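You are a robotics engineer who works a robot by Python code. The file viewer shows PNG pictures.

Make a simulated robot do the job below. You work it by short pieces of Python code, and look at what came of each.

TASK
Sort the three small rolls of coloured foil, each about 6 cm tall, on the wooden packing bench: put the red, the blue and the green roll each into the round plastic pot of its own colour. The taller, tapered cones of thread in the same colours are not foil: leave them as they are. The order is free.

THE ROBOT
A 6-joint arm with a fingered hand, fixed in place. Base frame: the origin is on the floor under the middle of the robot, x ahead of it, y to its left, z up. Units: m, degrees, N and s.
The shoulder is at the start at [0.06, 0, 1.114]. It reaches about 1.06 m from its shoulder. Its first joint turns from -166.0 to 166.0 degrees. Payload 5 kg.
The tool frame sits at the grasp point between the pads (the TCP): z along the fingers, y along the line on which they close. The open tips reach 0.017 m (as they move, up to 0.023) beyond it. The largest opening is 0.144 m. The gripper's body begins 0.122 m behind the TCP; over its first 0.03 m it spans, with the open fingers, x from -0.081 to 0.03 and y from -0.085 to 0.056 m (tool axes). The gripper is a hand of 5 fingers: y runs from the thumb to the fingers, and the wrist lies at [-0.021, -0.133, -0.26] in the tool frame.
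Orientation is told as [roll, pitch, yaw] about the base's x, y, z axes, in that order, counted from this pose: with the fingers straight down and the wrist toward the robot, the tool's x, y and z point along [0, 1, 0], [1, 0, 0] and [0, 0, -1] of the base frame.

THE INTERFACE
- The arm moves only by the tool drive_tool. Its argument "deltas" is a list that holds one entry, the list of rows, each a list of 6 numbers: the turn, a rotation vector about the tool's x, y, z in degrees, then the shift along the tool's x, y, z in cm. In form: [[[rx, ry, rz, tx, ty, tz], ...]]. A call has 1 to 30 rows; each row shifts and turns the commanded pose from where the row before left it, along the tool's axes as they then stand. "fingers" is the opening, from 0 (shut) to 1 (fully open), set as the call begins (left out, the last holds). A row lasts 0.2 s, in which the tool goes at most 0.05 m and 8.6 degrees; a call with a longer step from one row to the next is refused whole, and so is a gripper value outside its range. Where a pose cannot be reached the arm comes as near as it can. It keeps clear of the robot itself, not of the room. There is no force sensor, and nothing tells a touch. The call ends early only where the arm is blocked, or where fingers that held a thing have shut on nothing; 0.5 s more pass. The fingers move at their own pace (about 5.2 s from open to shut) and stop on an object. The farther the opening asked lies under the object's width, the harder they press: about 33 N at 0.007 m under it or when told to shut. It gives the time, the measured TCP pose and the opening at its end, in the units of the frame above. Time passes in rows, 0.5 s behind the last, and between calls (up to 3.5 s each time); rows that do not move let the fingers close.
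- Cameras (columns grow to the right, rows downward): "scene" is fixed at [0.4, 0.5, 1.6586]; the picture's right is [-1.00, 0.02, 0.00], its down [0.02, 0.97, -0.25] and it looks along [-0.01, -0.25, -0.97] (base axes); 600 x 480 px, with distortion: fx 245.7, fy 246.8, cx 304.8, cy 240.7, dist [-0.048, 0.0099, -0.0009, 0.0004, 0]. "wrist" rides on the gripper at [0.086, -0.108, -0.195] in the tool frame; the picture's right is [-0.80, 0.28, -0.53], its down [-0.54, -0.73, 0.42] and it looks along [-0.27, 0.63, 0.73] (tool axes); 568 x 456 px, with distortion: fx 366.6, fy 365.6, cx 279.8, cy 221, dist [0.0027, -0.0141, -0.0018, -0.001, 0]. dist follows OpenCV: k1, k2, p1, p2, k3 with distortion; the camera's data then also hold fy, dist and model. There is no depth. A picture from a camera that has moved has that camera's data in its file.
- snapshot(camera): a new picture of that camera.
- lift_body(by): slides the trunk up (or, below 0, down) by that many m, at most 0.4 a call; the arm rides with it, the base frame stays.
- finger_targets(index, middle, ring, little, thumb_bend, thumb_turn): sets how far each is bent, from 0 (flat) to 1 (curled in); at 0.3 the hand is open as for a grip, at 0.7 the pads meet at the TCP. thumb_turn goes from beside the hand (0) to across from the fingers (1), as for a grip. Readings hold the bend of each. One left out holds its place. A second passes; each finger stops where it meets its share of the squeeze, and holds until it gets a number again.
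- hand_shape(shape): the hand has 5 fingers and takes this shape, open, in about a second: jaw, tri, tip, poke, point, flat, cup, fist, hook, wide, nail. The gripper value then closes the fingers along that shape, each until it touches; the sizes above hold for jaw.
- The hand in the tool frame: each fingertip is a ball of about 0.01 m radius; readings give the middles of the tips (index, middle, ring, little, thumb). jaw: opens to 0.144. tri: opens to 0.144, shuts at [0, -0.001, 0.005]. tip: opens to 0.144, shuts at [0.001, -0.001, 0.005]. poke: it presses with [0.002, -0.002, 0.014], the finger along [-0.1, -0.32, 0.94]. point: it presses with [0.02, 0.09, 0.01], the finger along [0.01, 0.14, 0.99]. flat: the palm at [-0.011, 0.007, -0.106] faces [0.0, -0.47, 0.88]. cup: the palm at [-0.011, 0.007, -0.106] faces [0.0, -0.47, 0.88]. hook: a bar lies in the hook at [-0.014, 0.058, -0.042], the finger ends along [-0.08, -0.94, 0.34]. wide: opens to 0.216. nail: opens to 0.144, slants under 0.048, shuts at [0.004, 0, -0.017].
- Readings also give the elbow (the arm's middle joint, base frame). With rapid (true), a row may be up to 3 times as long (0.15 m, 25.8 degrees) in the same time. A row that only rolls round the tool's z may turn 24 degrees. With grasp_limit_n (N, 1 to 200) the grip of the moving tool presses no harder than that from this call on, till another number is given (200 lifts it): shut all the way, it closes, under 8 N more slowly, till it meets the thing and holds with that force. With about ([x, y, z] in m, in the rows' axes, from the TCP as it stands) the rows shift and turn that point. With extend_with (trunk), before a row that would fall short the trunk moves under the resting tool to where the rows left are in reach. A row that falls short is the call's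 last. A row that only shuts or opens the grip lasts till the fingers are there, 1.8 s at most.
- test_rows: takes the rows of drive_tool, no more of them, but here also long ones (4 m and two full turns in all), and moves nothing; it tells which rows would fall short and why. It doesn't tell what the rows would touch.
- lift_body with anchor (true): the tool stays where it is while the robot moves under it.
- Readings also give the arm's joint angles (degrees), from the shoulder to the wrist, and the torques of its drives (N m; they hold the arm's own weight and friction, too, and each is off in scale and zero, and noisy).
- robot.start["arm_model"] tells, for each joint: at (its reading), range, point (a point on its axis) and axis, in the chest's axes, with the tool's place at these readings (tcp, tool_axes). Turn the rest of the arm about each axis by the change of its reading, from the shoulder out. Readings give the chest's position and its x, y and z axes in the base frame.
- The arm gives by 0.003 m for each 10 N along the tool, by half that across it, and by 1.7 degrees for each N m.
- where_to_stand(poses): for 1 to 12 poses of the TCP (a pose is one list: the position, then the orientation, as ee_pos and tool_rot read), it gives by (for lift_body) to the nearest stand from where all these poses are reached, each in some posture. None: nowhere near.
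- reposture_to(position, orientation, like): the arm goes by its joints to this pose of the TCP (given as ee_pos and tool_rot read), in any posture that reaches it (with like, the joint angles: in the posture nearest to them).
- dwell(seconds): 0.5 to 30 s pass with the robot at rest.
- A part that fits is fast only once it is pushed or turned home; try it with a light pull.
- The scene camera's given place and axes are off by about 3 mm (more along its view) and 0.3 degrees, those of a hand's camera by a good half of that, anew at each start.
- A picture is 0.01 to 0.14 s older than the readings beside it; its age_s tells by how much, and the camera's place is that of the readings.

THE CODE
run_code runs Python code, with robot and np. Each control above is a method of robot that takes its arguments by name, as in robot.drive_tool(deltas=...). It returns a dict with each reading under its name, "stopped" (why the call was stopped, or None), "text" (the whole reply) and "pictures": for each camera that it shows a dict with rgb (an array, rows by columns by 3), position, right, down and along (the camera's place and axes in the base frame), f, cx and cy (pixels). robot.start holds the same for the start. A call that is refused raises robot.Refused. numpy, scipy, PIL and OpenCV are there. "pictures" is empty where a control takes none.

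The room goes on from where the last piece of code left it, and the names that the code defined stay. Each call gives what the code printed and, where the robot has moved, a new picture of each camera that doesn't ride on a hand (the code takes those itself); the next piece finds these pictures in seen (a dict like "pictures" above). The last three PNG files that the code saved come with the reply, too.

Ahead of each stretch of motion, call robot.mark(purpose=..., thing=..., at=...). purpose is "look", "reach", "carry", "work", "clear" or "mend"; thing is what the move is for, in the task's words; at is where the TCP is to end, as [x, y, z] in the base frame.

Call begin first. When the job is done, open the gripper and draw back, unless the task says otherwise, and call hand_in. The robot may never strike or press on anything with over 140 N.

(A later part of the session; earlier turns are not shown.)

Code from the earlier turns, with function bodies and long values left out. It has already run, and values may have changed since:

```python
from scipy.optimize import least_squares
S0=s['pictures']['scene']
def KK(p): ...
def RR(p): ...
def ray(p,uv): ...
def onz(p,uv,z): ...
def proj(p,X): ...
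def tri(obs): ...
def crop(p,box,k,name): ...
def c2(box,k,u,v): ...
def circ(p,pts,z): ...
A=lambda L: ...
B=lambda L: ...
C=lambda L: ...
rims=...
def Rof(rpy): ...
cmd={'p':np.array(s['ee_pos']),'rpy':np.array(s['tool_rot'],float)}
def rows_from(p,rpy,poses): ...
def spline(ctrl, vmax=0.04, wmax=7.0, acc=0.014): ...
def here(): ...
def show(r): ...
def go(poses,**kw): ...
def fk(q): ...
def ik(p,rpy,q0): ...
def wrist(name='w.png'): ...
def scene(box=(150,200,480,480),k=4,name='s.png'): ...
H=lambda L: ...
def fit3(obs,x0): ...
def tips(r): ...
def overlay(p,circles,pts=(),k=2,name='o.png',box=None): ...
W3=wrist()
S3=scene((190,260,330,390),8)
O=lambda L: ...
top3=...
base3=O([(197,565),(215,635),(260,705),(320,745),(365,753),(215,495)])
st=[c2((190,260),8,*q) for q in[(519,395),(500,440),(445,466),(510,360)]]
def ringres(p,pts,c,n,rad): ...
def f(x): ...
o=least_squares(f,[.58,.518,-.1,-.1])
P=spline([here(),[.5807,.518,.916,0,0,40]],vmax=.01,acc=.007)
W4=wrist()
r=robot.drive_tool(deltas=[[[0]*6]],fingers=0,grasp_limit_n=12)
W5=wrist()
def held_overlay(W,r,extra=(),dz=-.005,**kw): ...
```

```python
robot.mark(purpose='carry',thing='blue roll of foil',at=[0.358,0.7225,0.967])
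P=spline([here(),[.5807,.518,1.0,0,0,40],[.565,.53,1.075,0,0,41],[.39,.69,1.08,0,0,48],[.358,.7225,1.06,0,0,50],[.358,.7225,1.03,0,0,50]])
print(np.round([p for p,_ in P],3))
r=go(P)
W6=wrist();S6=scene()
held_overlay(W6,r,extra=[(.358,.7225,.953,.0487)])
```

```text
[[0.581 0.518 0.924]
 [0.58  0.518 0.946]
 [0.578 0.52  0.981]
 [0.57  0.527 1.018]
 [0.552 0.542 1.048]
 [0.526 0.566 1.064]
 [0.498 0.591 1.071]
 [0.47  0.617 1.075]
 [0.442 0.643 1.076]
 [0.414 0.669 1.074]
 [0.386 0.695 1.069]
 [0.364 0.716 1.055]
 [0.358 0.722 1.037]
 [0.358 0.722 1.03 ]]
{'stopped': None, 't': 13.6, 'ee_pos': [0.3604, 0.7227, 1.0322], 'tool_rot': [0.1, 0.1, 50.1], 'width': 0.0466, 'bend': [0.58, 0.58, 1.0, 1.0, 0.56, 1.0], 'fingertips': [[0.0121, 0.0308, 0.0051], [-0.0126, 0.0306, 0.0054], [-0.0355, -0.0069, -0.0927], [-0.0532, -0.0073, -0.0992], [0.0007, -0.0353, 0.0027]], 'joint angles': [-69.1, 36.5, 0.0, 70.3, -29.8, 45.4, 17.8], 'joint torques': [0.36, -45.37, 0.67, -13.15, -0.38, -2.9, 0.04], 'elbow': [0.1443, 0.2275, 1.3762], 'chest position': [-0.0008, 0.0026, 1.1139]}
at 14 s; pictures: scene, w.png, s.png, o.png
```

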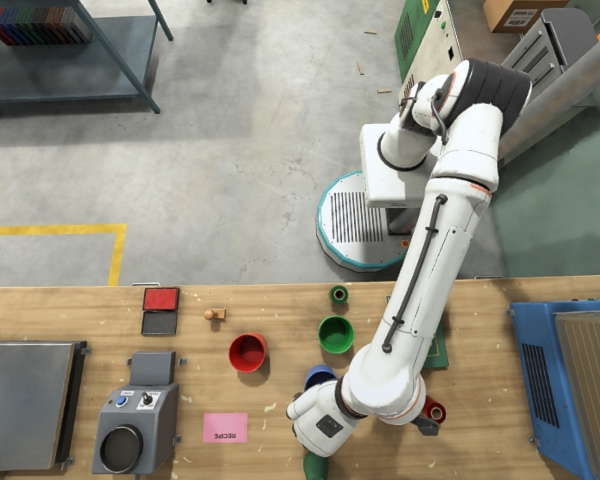

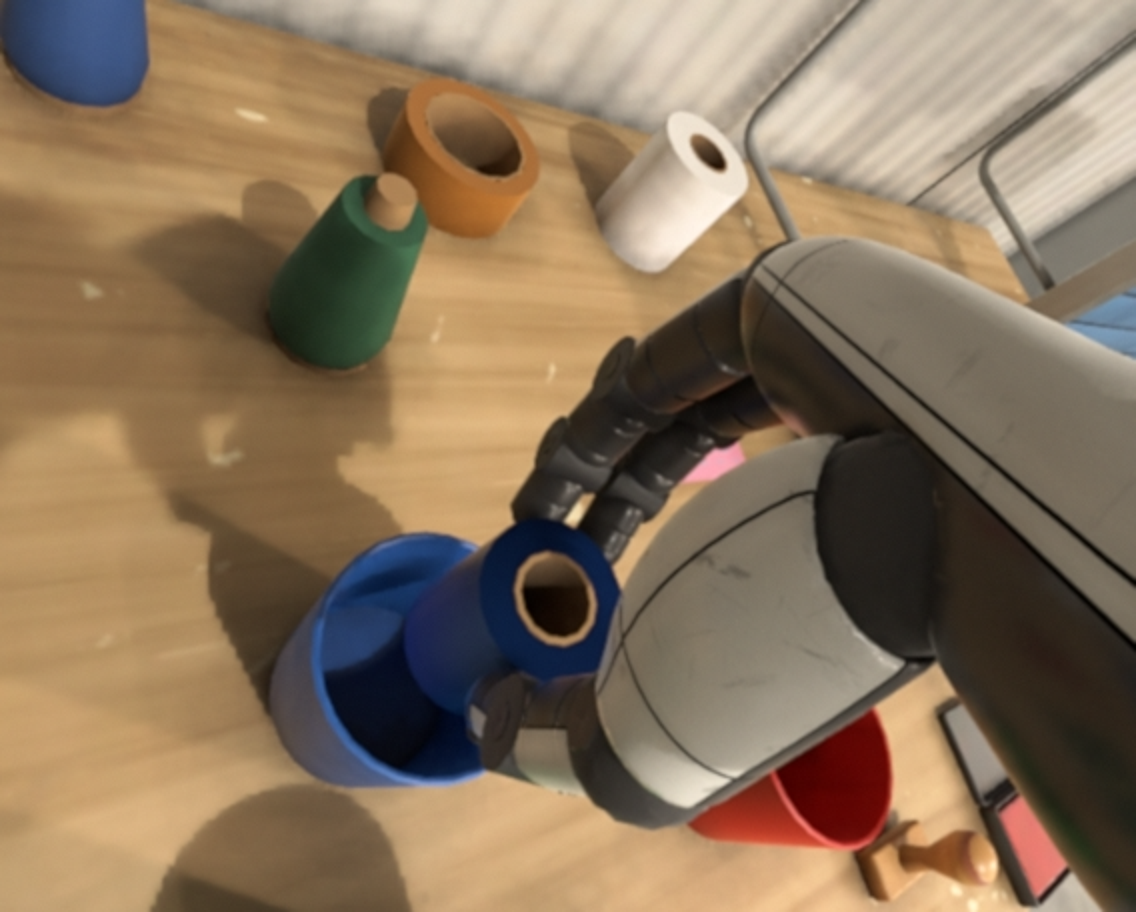

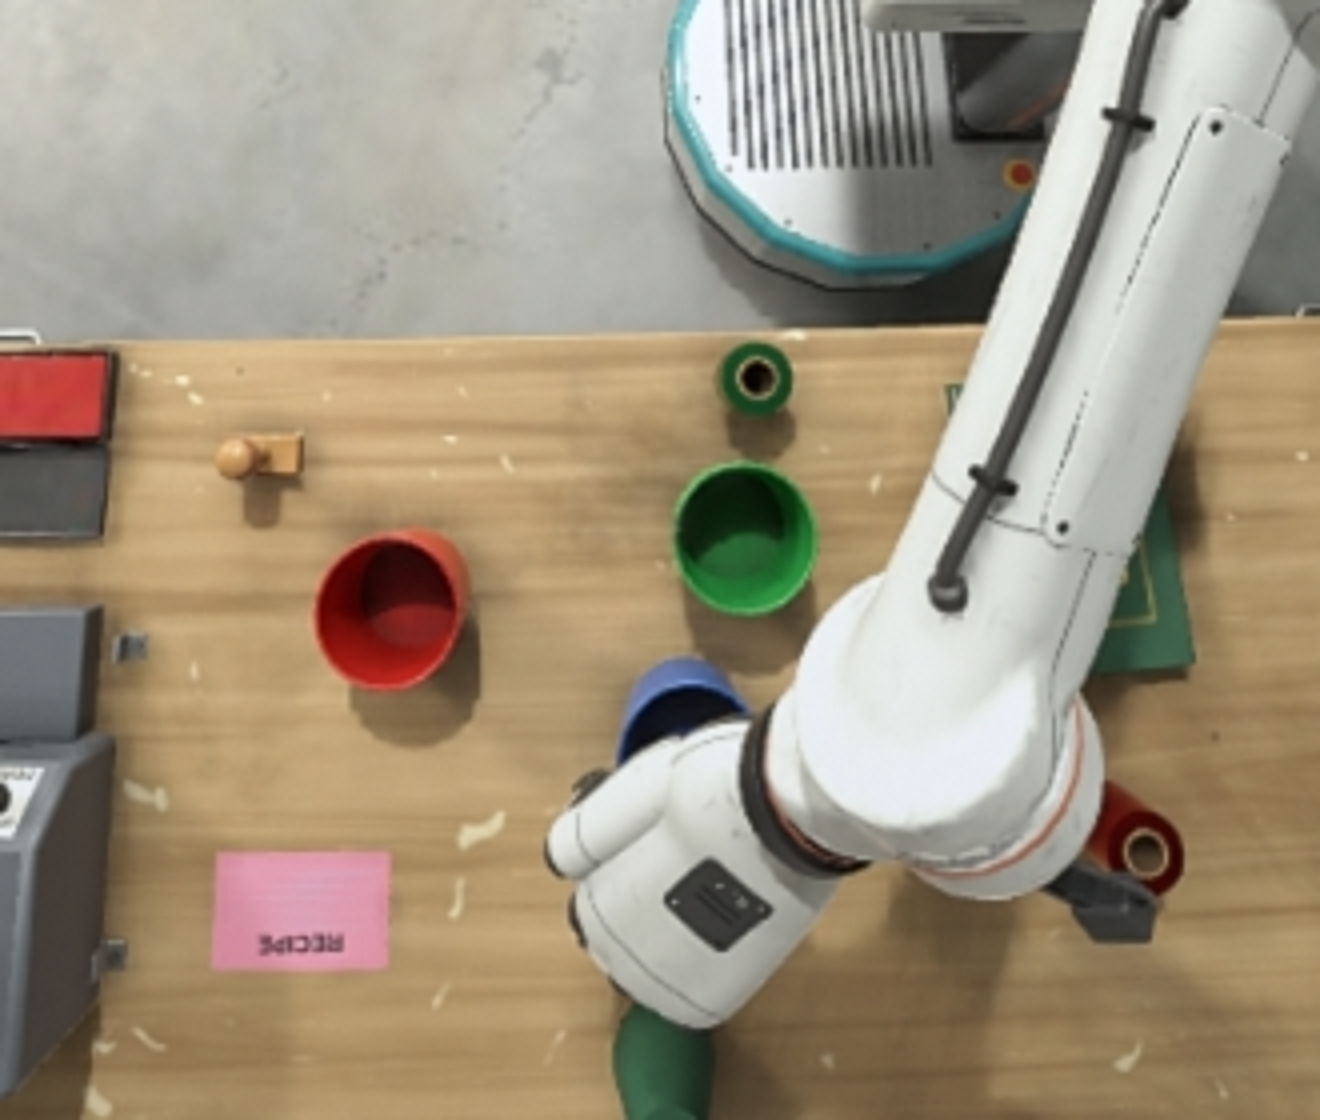

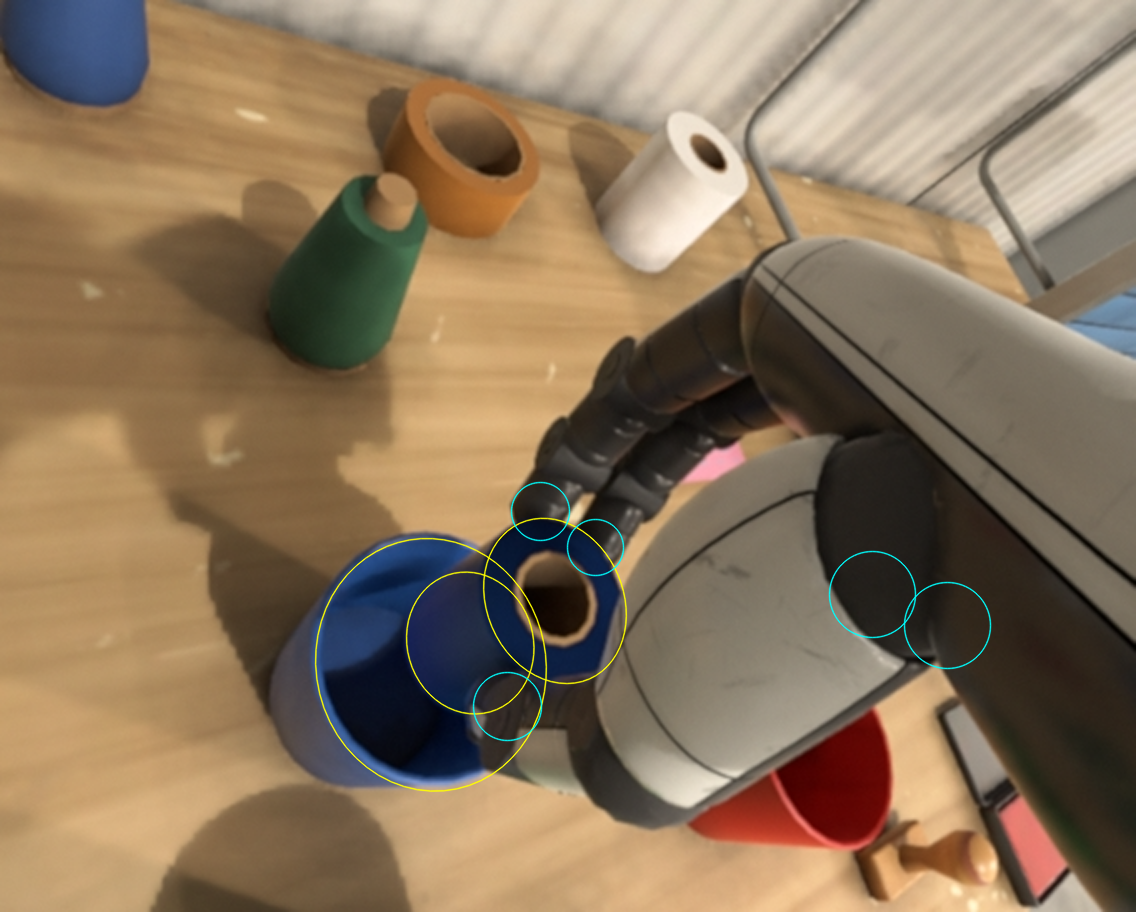

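```python
br=H([(312,650),(335,580),(420,532),(470,542),(335,728),(390,773),(440,785),(478,777)])
for z in(.95,.953,.956):print(z,circ(W6,br,z))
print(fit3([(S0,rims['blue']),(W6,br)],[.358,.72,.95,.05]))
c,_=circ(W6,br,.953)
robot.mark(purpose='carry',thing='blue roll of foil',at=[float(c[0]),float(c[1]),0.965])
t=np.array(c[:2])+[-.0005,.0005]
P=spline([here(),[*t,1.0,0,0,50],[*t,.965,0,0,50]],vmax=.02,acc=.009)
r=go(P)
W7=wrist()
held_overlay(W7,r,extra=[(c[0],c[1],.953,.0487)],k=5,box=(150,170,400,430))
```

```text
0.95 (array([0.3596, 0.7252, 0.0497]), np.float64(0.0008))
0.953 (array([0.3582, 0.7249, 0.0491]), np.float64(0.0008))
0.956 (array([0.3567, 0.7245, 0.0486]), np.float64(0.0008))
(array([0.3588, 0.7241, 0.9509, 0.0495]), np.float64(0.0033))
{'stopped': None, 't': 15.2, 'ee_pos': [0.358, 0.7266, 0.9653], 'tool_rot': [0.1, 0.1, 50.1], 'width': 0.0466, 'bend': [0.58, 0.58, 1.0, 1.0, 0.56, 1.0], 'fingertips': [[0.0121, 0.0308, 0.0051], [-0.0126, 0.0306, 0.0054], [-0.0355, -0.0069, -0.0927], [-0.0532, -0.0073, -0.0992], [0.0007, -0.0353, 0.0027]], 'joint angles': [-69.3, 40.2, 0.0, 73.8, -31.1, 37.5, 24.4], 'joint torques': [-0.51, -46.14, 0.56, -12.51, -0.46, -2.74, 0.05], 'elbow': [0.1529, 0.2422, 1.3584], 'chest position': [-0.0007, 0.0026, 1.1139]}
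at 15 s; pictures: scene, w.png, o.png
```

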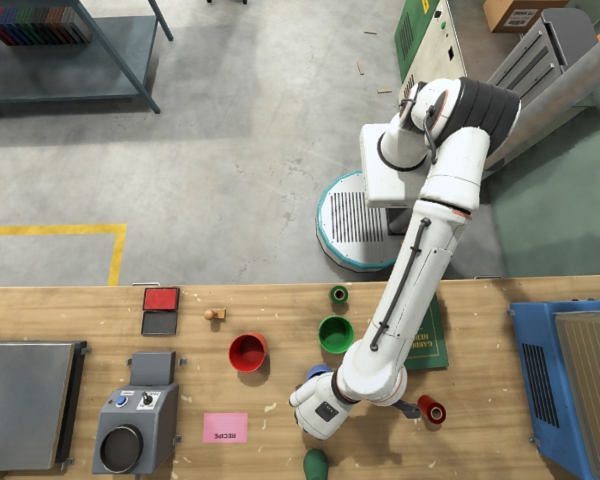

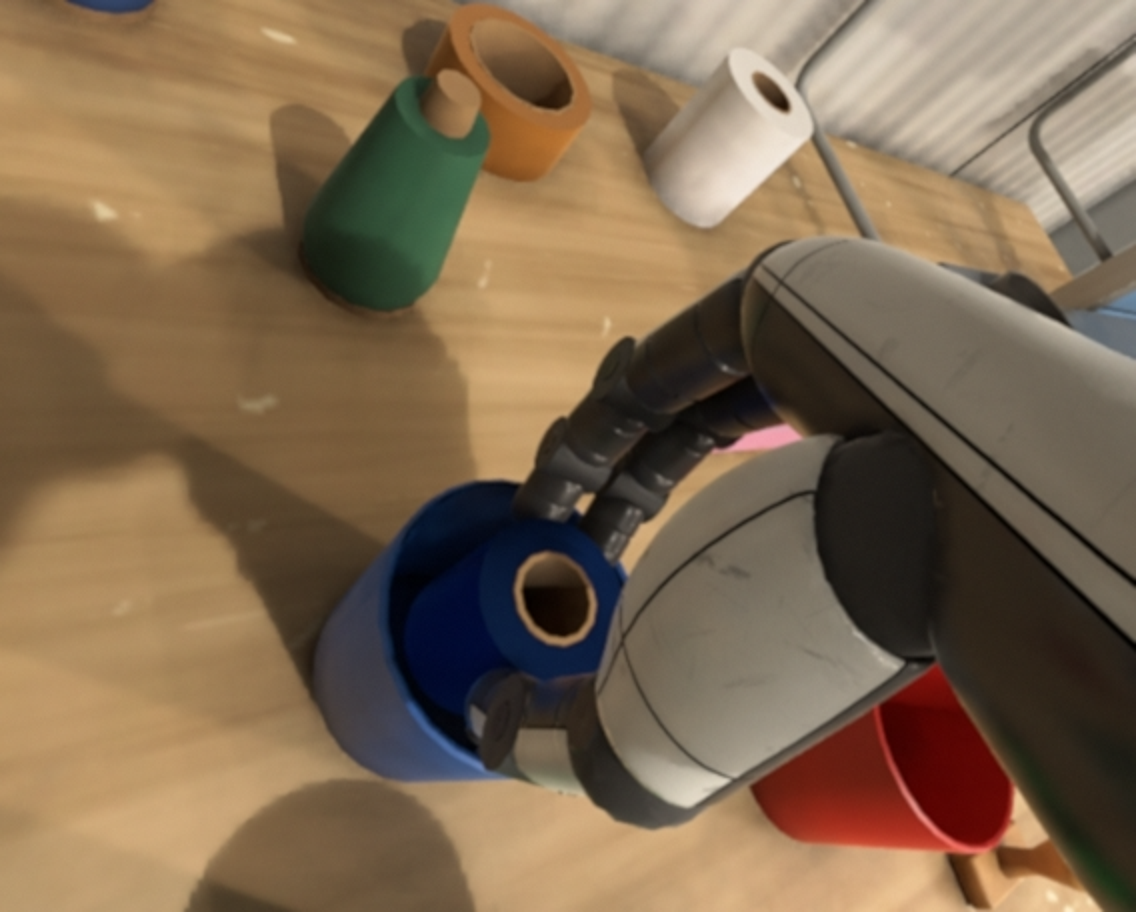

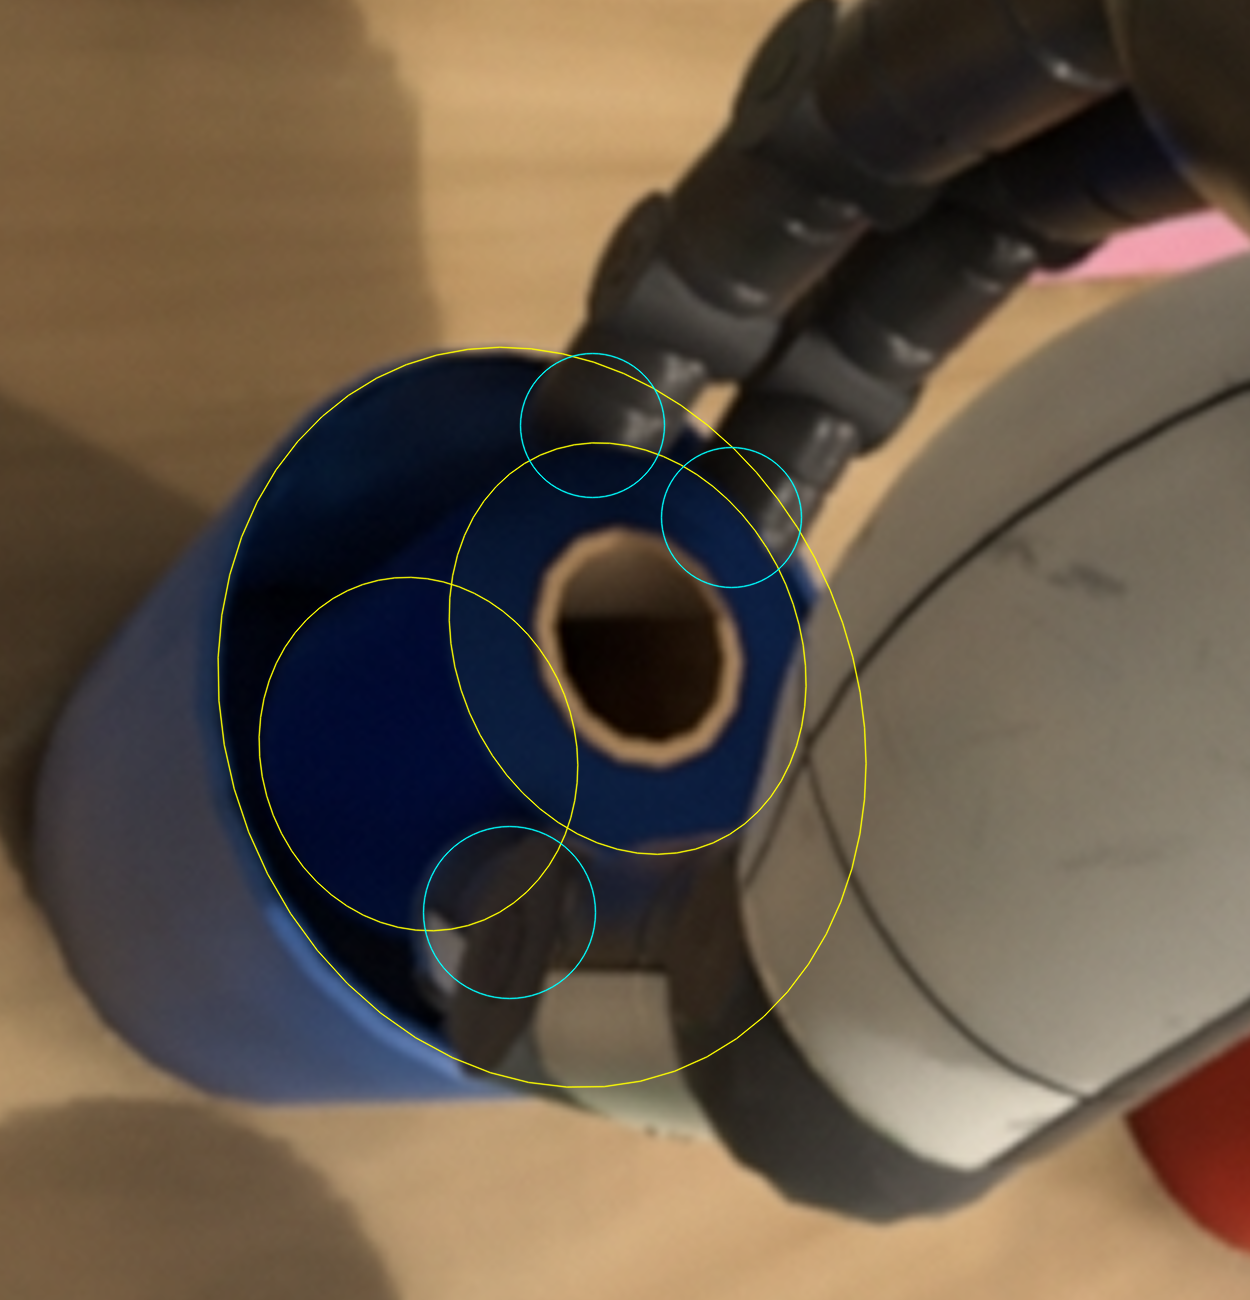

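```python
robot.mark(purpose='clear',thing='blue roll of foil',at=[float(t[0]),float(t[1]),0.965])
r=robot.drive_tool(deltas=[[[0]*6]],fingers=0.39);show(r)
W8=wrist()
O2=lambda L:[c2((150,170),5,*q) for q in L]
br2=O2([(197,680),(240,520),(330,395),(470,347),(820,592),(262,915),(350,1020),(455,1083)])
print(fit3([(W6,br),(W7,br2)],[.358,.72,.95,.05]),fit3([(S0,rims['blue']),(W7,br2)],[.358,.72,.95,.05]))
print('blue cone',circ(W6,H([(5,55),(40,92),(95,108),(140,90)]),.86))
```

```text
{'stopped': None, 't': 16.7, 'ee_pos': [0.3575, 0.726, 0.9663], 'tool_rot': [0.1, 0.1, 50.1], 'width': 0.0555, 'bend': [0.54, 0.54, 0.97, 0.97, 0.54, 1.0], 'fingertips': [[0.0119, 0.0378, 0.006], [-0.0135, 0.0376, 0.0063], [-0.0348, -0.0102, -0.0813], [-0.0522, -0.0125, -0.0893], [-0.0001, -0.0398, 0.0032]], 'joint angles': [-69.3, 40.1, 0.0, 74.0, -31.2, 37.4, 24.5], 'joint torques': [-0.56, -44.23, 0.87, -12.35, -0.41, -2.46, -0.06], 'elbow': [0.1529, 0.2422, 1.3584], 'chest position': [-0.0008, 0.0025, 1.1139]}
(array([0.3654, 0.7264, 0.9382, 0.0522]), np.float64(0.0014)) (array([0.358 , 0.7236, 0.9499, 0.0501]), np.float64(0.002))
blue cone (array([0.2691, 1.107 , 0.0339]), np.float64(0.0002))
at 17 s; pictures: scene, w.png
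```

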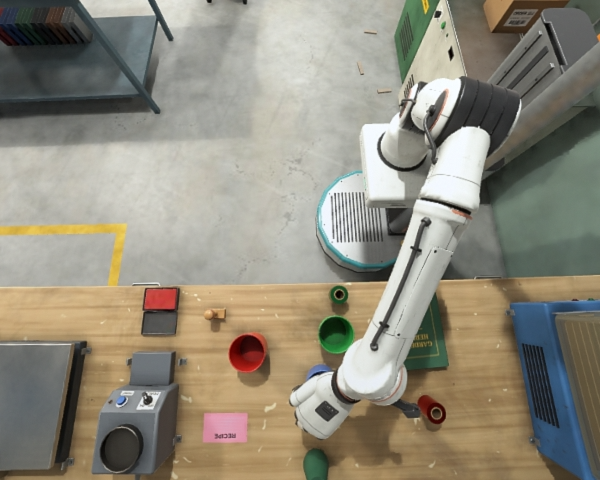

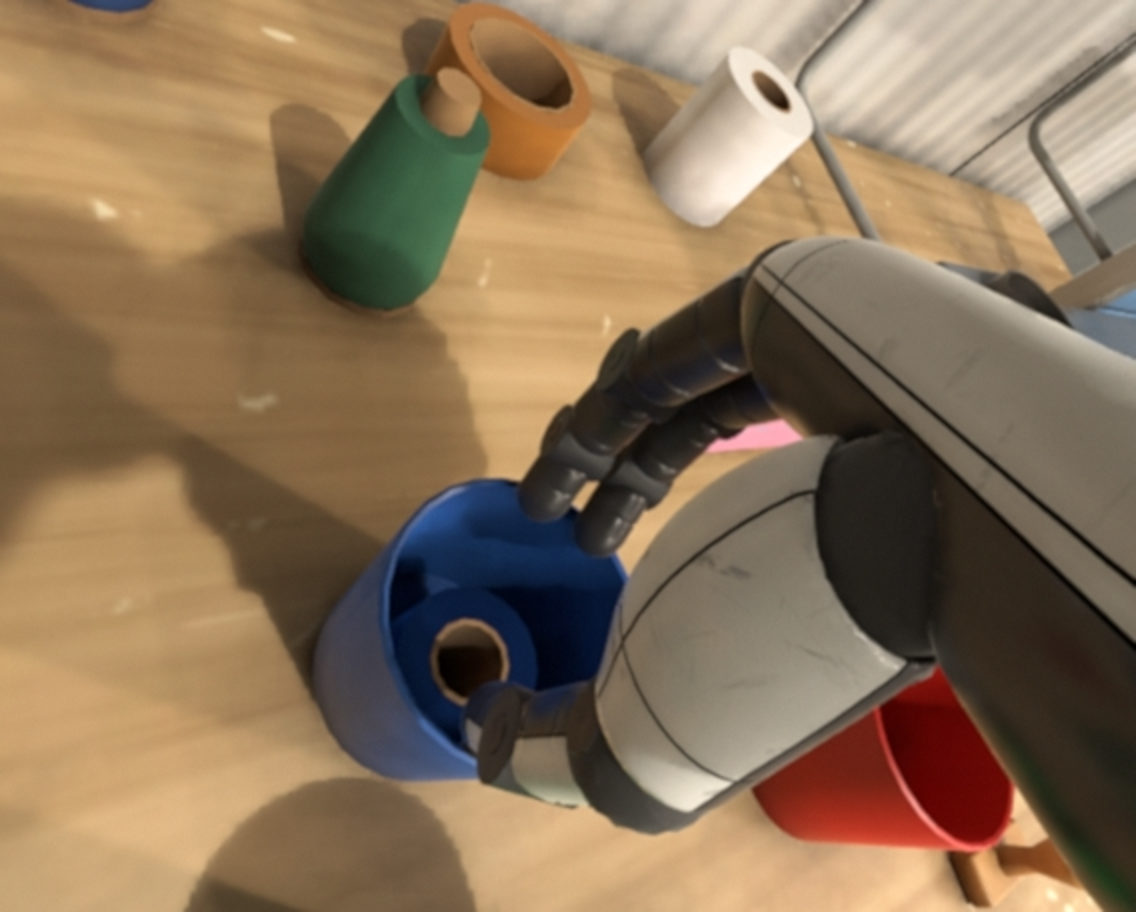

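```python
g=np.array([.2995,.4775])
robot.mark(purpose='reach',thing='green roll of foil',at=[.2995,.4775,0.916])
P=spline([here(),[*t,1.02,0,0,50],[.335,.63,1.05,0,0,38],[*g,1.05,0,0,20],[*g,1.01,0,0,20],[*g,.965,0,0,20]])
print(np.round([[*p,a[2]] for p,a in P],3))
r=go(P,fingers=0.6)
W9=wrist();S9=scene()
overlay(W9,[(*g,.921,.0262),(*g,.861,.0262),(.3165,.5845,.951,.0495)],tips(r))
```

```text
[[ 0.358  0.725  0.973 49.954]
 [ 0.356  0.72   0.994 49.308]
 [ 0.351  0.698  1.02  46.56 ]
 [ 0.343  0.664  1.035 42.326]
 [ 0.334  0.627  1.043 37.833]
 [ 0.326  0.59   1.047 33.337]
 [ 0.317  0.552  1.048 28.866]
 [ 0.308  0.515  1.044 24.46 ]
 [ 0.301  0.484  1.025 20.785]
 [ 0.3    0.478  0.992 20.035]
 [ 0.3    0.478  0.972 20.   ]
 [ 0.3    0.478  0.965 20.   ]]
{'stopped': None, 't': 19.4, 'ee_pos': [0.2973, 0.478, 0.965], 'tool_rot': [0.1, 0.2, 20.1], 'width': 0.0867, 'bend': [0.46, 0.46, 0.95, 0.96, 0.46, 1.0], 'fingertips': [[0.012, 0.0546, 0.0057], [-0.013, 0.0542, 0.0057], [-0.0353, -0.0097, -0.0793], [-0.0513, -0.0115, -0.0878], [0.0001, -0.0551, 0.0039]], 'joint angles': [-73.6, 7.8, 0.0, 122.0, -63.0, 44.3, 80.5], 'joint torques': [-1.11, -27.42, 0.64, -10.29, -1.1, -0.6, -0.01], 'elbow': [0.0834, 0.0834, 1.4593], 'chest position': [0.0003, 0.0026, 1.1139]}
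at 19 s; pictures: scene, w.png, s.png, o.png
```

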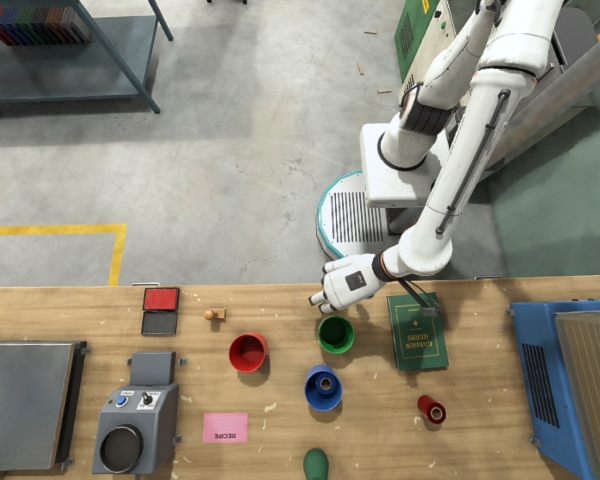

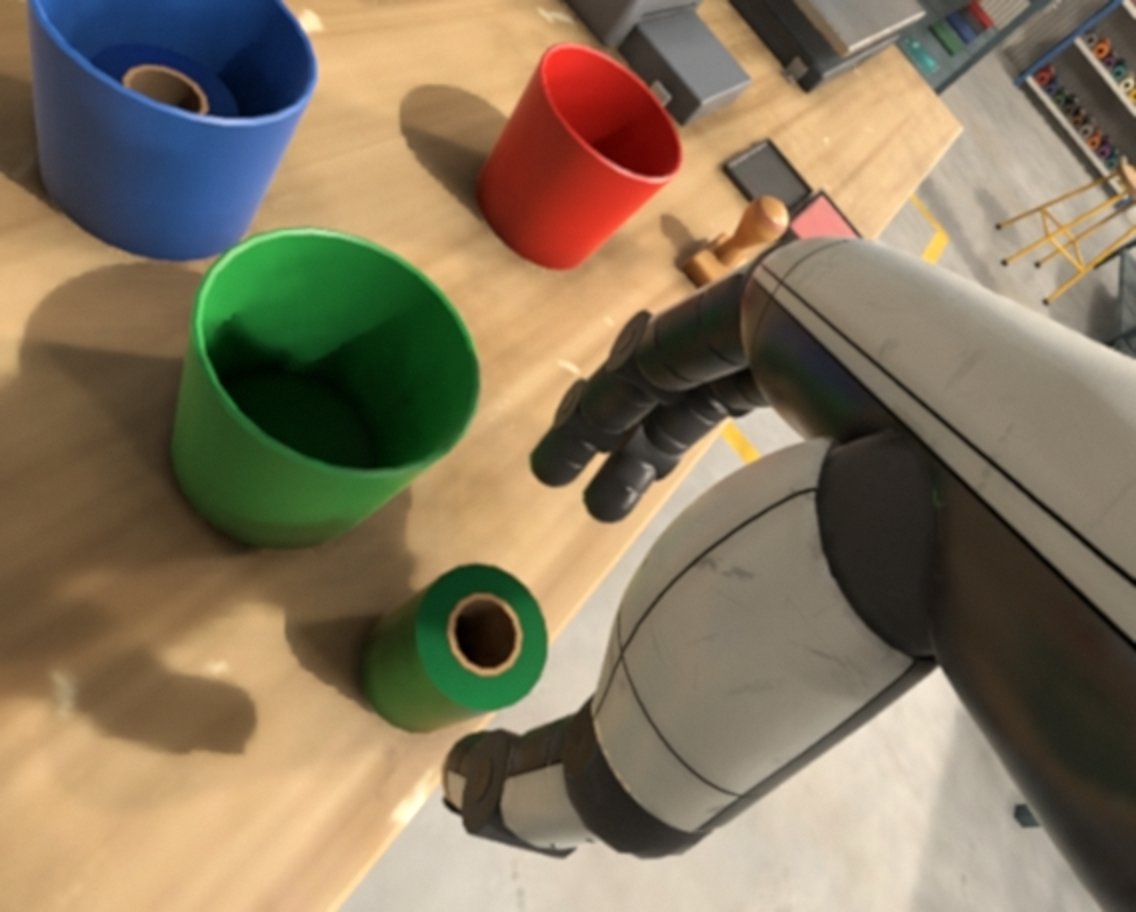

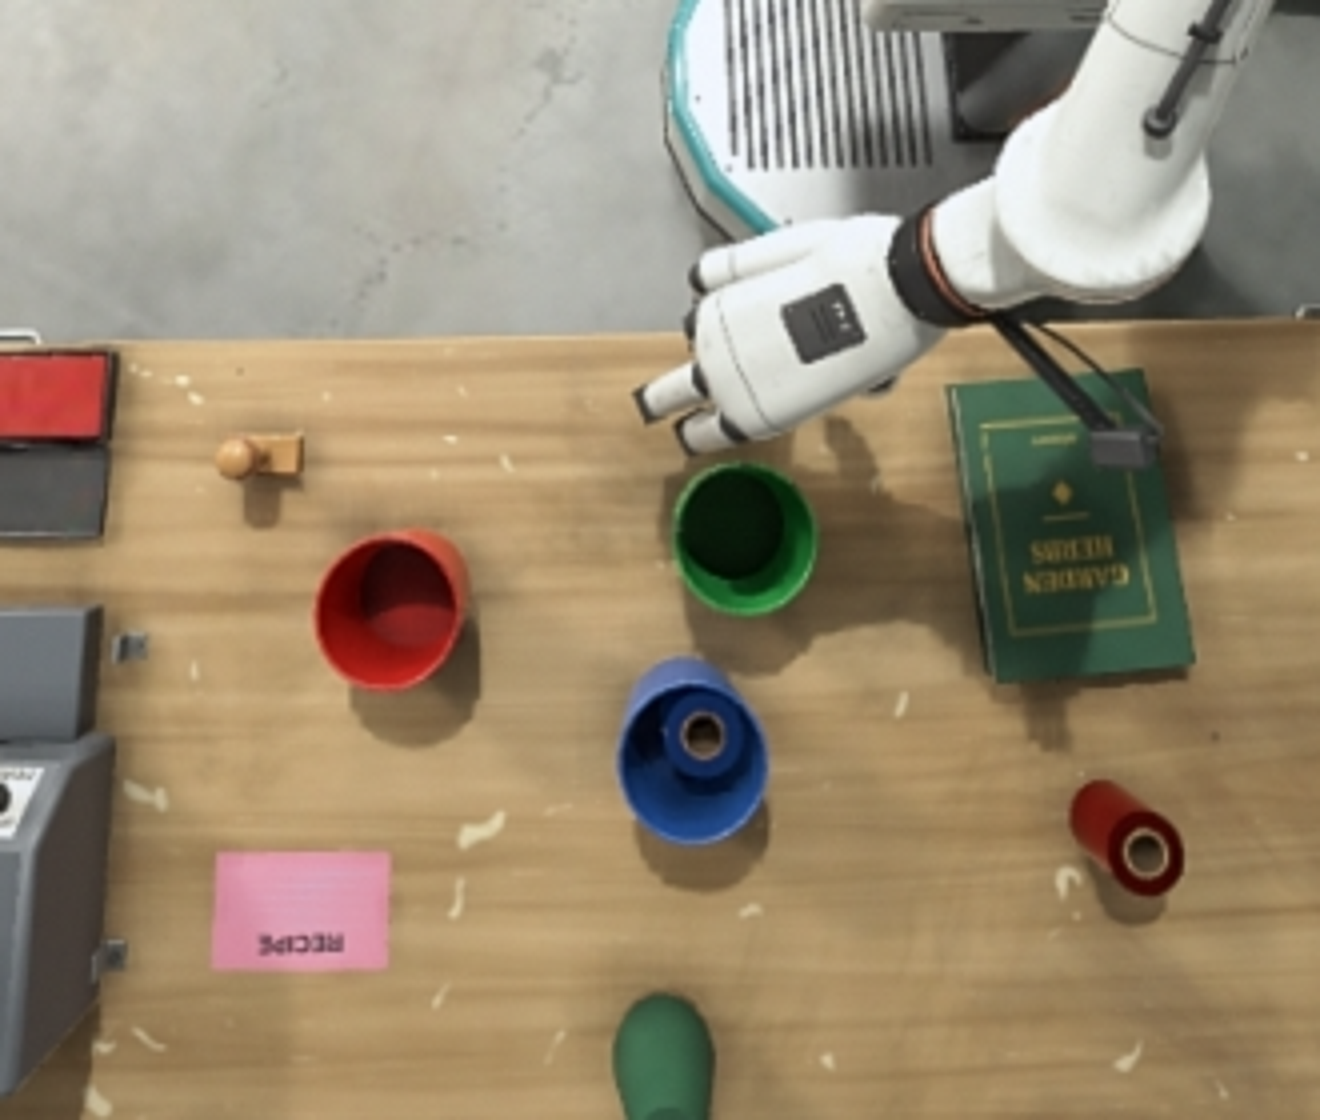

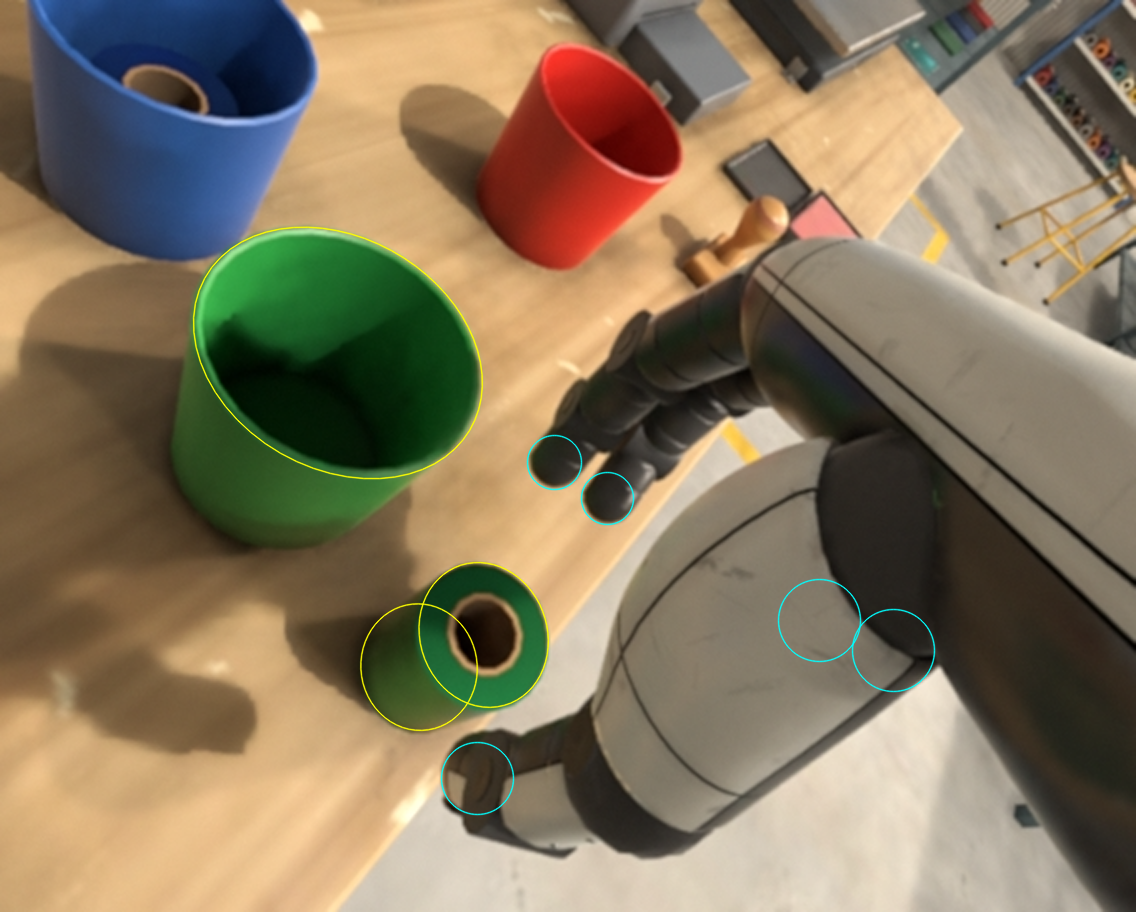

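```python
robot.mark(purpose='reach',thing='green roll of foil',at=[.300,.4775,0.916])
P=spline([here(),[.3003,.4775,.916,0,0,20]],vmax=.02,acc=.01)
r=go(P,fingers=0.55)
W10=wrist()
held_overlay(W10,r,k=5,box=(150,170,400,430))
```

```text
{'stopped': None, 't': 20.9, 'ee_pos': [0.2983, 0.477, 0.9171], 'tool_rot': [0.1, 0.2, 20.1], 'width': 0.0785, 'bend': [0.48, 0.48, 0.95, 0.96, 0.48, 1.0], 'fingertips': [[0.0117, 0.0485, 0.0062], [-0.013, 0.05, 0.005], [-0.0353, -0.0097, -0.0793], [-0.0531, -0.0116, -0.0886], [-0.0004, -0.0506, 0.0036]], 'joint angles': [-73.5, 12.8, 0.0, 123.8, -69.3, 39.7, 91.1], 'joint torques': [0.11, -28.27, 0.49, -9.15, -0.93, -0.08, 0.04], 'elbow': [0.0954, 0.1133, 1.4508], 'chest position': [0.0002, 0.0026, 1.1139]}
at 21 s; pictures: scene, w.png, o.png
```

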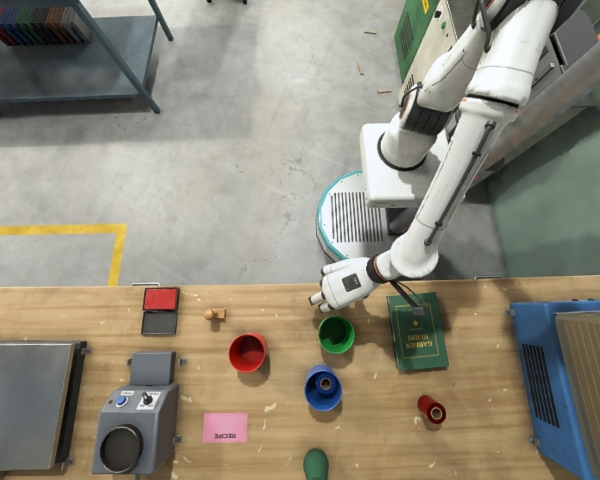

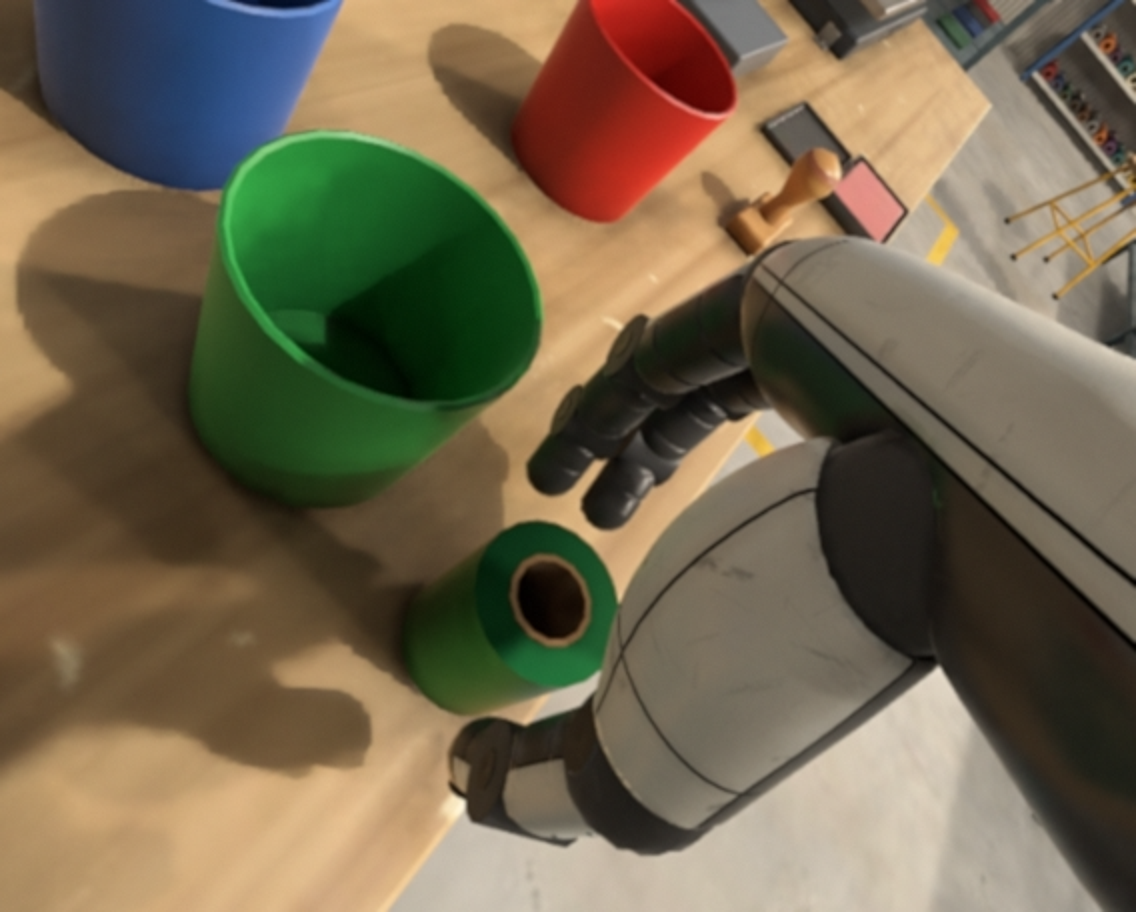

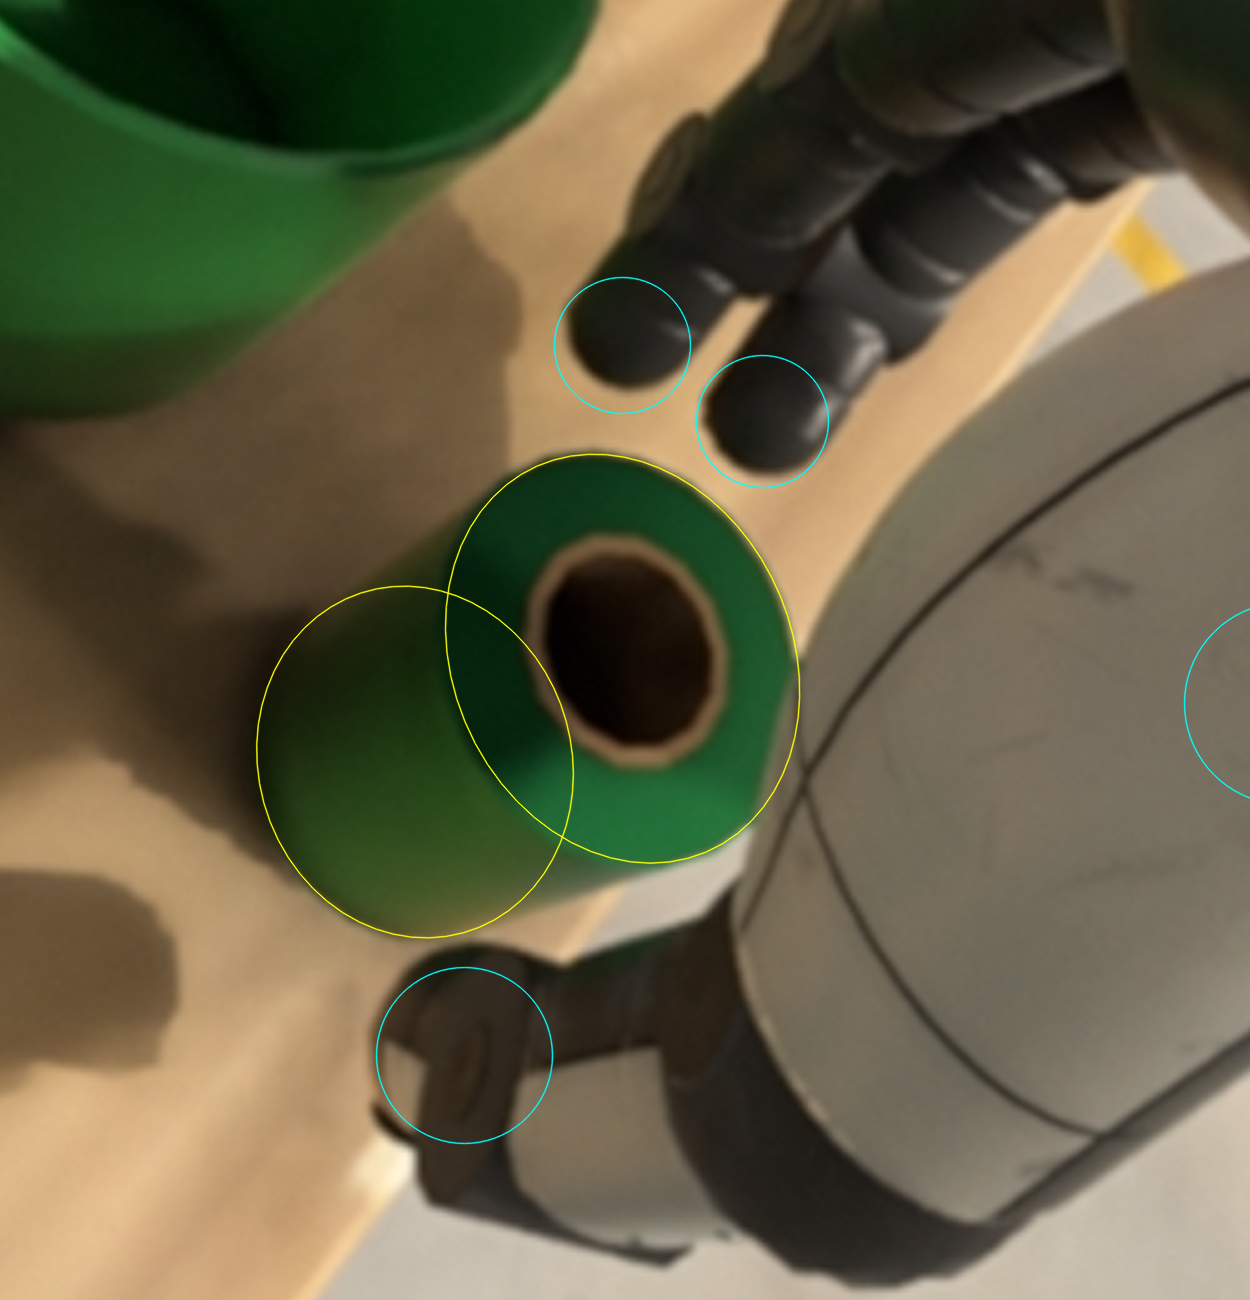

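```python
r=robot.drive_tool(deltas=[[[0]*6]],fingers=0,grasp_limit_n=12);show(r)
gp=np.array([.3160,.5848])
if .042<r['width']<.052:
    robot.mark(purpose='carry',thing='green roll of foil',at=[.316,.5848,0.962])
    a=cmd['p'][:2]
    P=spline([here(),[*a,.98,0,0,20],[*a,1.05,0,0,22],[*gp,1.06,0,0,38],[*gp,1.025,0,0,40]],vmax=.035)
    print(np.round([[*p,a[2]] for p,a in P],3))
    r=go(P)
W11=wrist()
held_overlay(W11,r,extra=[(*gp,.951,.0495)],k=5,box=(130,170,400,430))
```

```text
{'stopped': None, 't': 23.0, 'ee_pos': [0.2991, 0.4765, 0.9174], 'tool_rot': [0.1, 0.1, 20.1], 'width': 0.045, 'bend': [0.58, 0.59, 0.98, 0.99, 0.57, 1.0], 'fingertips': [[0.0114, 0.0298, 0.0059], [-0.0124, 0.0308, 0.0055], [-0.0352, -0.0096, -0.0861], [-0.0512, -0.0101, -0.0943], [0.0004, -0.0353, 0.0043]], 'joint angles': [-73.5, 12.7, 0.0, 123.9, -69.4, 39.7, 91.2], 'joint torques': [-0.42, -27.94, 0.66, -9.71, -0.96, -0.07, 0.01], 'elbow': [0.0903, 0.1108, 1.4499], 'chest position': [0.0003, 0.0026, 1.1138]}
[[ 0.3    0.478  0.924 20.006]
 [ 0.3    0.478  0.946 20.095]
 [ 0.301  0.479  0.979 20.63 ]
 [ 0.302  0.487  1.012 22.297]
 [ 0.305  0.508  1.037 26.095]
 [ 0.309  0.539  1.049 31.109]
 [ 0.314  0.572  1.047 36.691]
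 [ 0.316  0.584  1.032 39.502]
 [ 0.316  0.585  1.025 40.   ]]
{'stopped': None, 't': 25.3, 'ee_pos': [0.3137, 0.585, 1.0253], 'tool_rot': [0.0, 0.2, 39.6], 'width': 0.0449, 'bend': [0.58, 0.59, 1.0, 1.0, 0.57, 1.0], 'fingertips': [[0.0114, 0.0298, 0.0059], [-0.0124, 0.0308, 0.0055], [-0.0361, -0.0072, -0.0919], [-0.0523, -0.0081, -0.0999], [-0.0005, -0.0364, 0.0033]], 'joint angles': [-70.9, 14.8, 0.0, 103.2, -43.7, 39.4, 44.6], 'joint torques': [-0.68, -34.04, 0.53, -12.46, -0.75, -2.27, 0.02], 'elbow': [0.0993, 0.1215, 1.4451], 'chest position': [0.0004, 0.0028, 1.1139]}
at 25 s; pictures: scene, w.png, o.png
```

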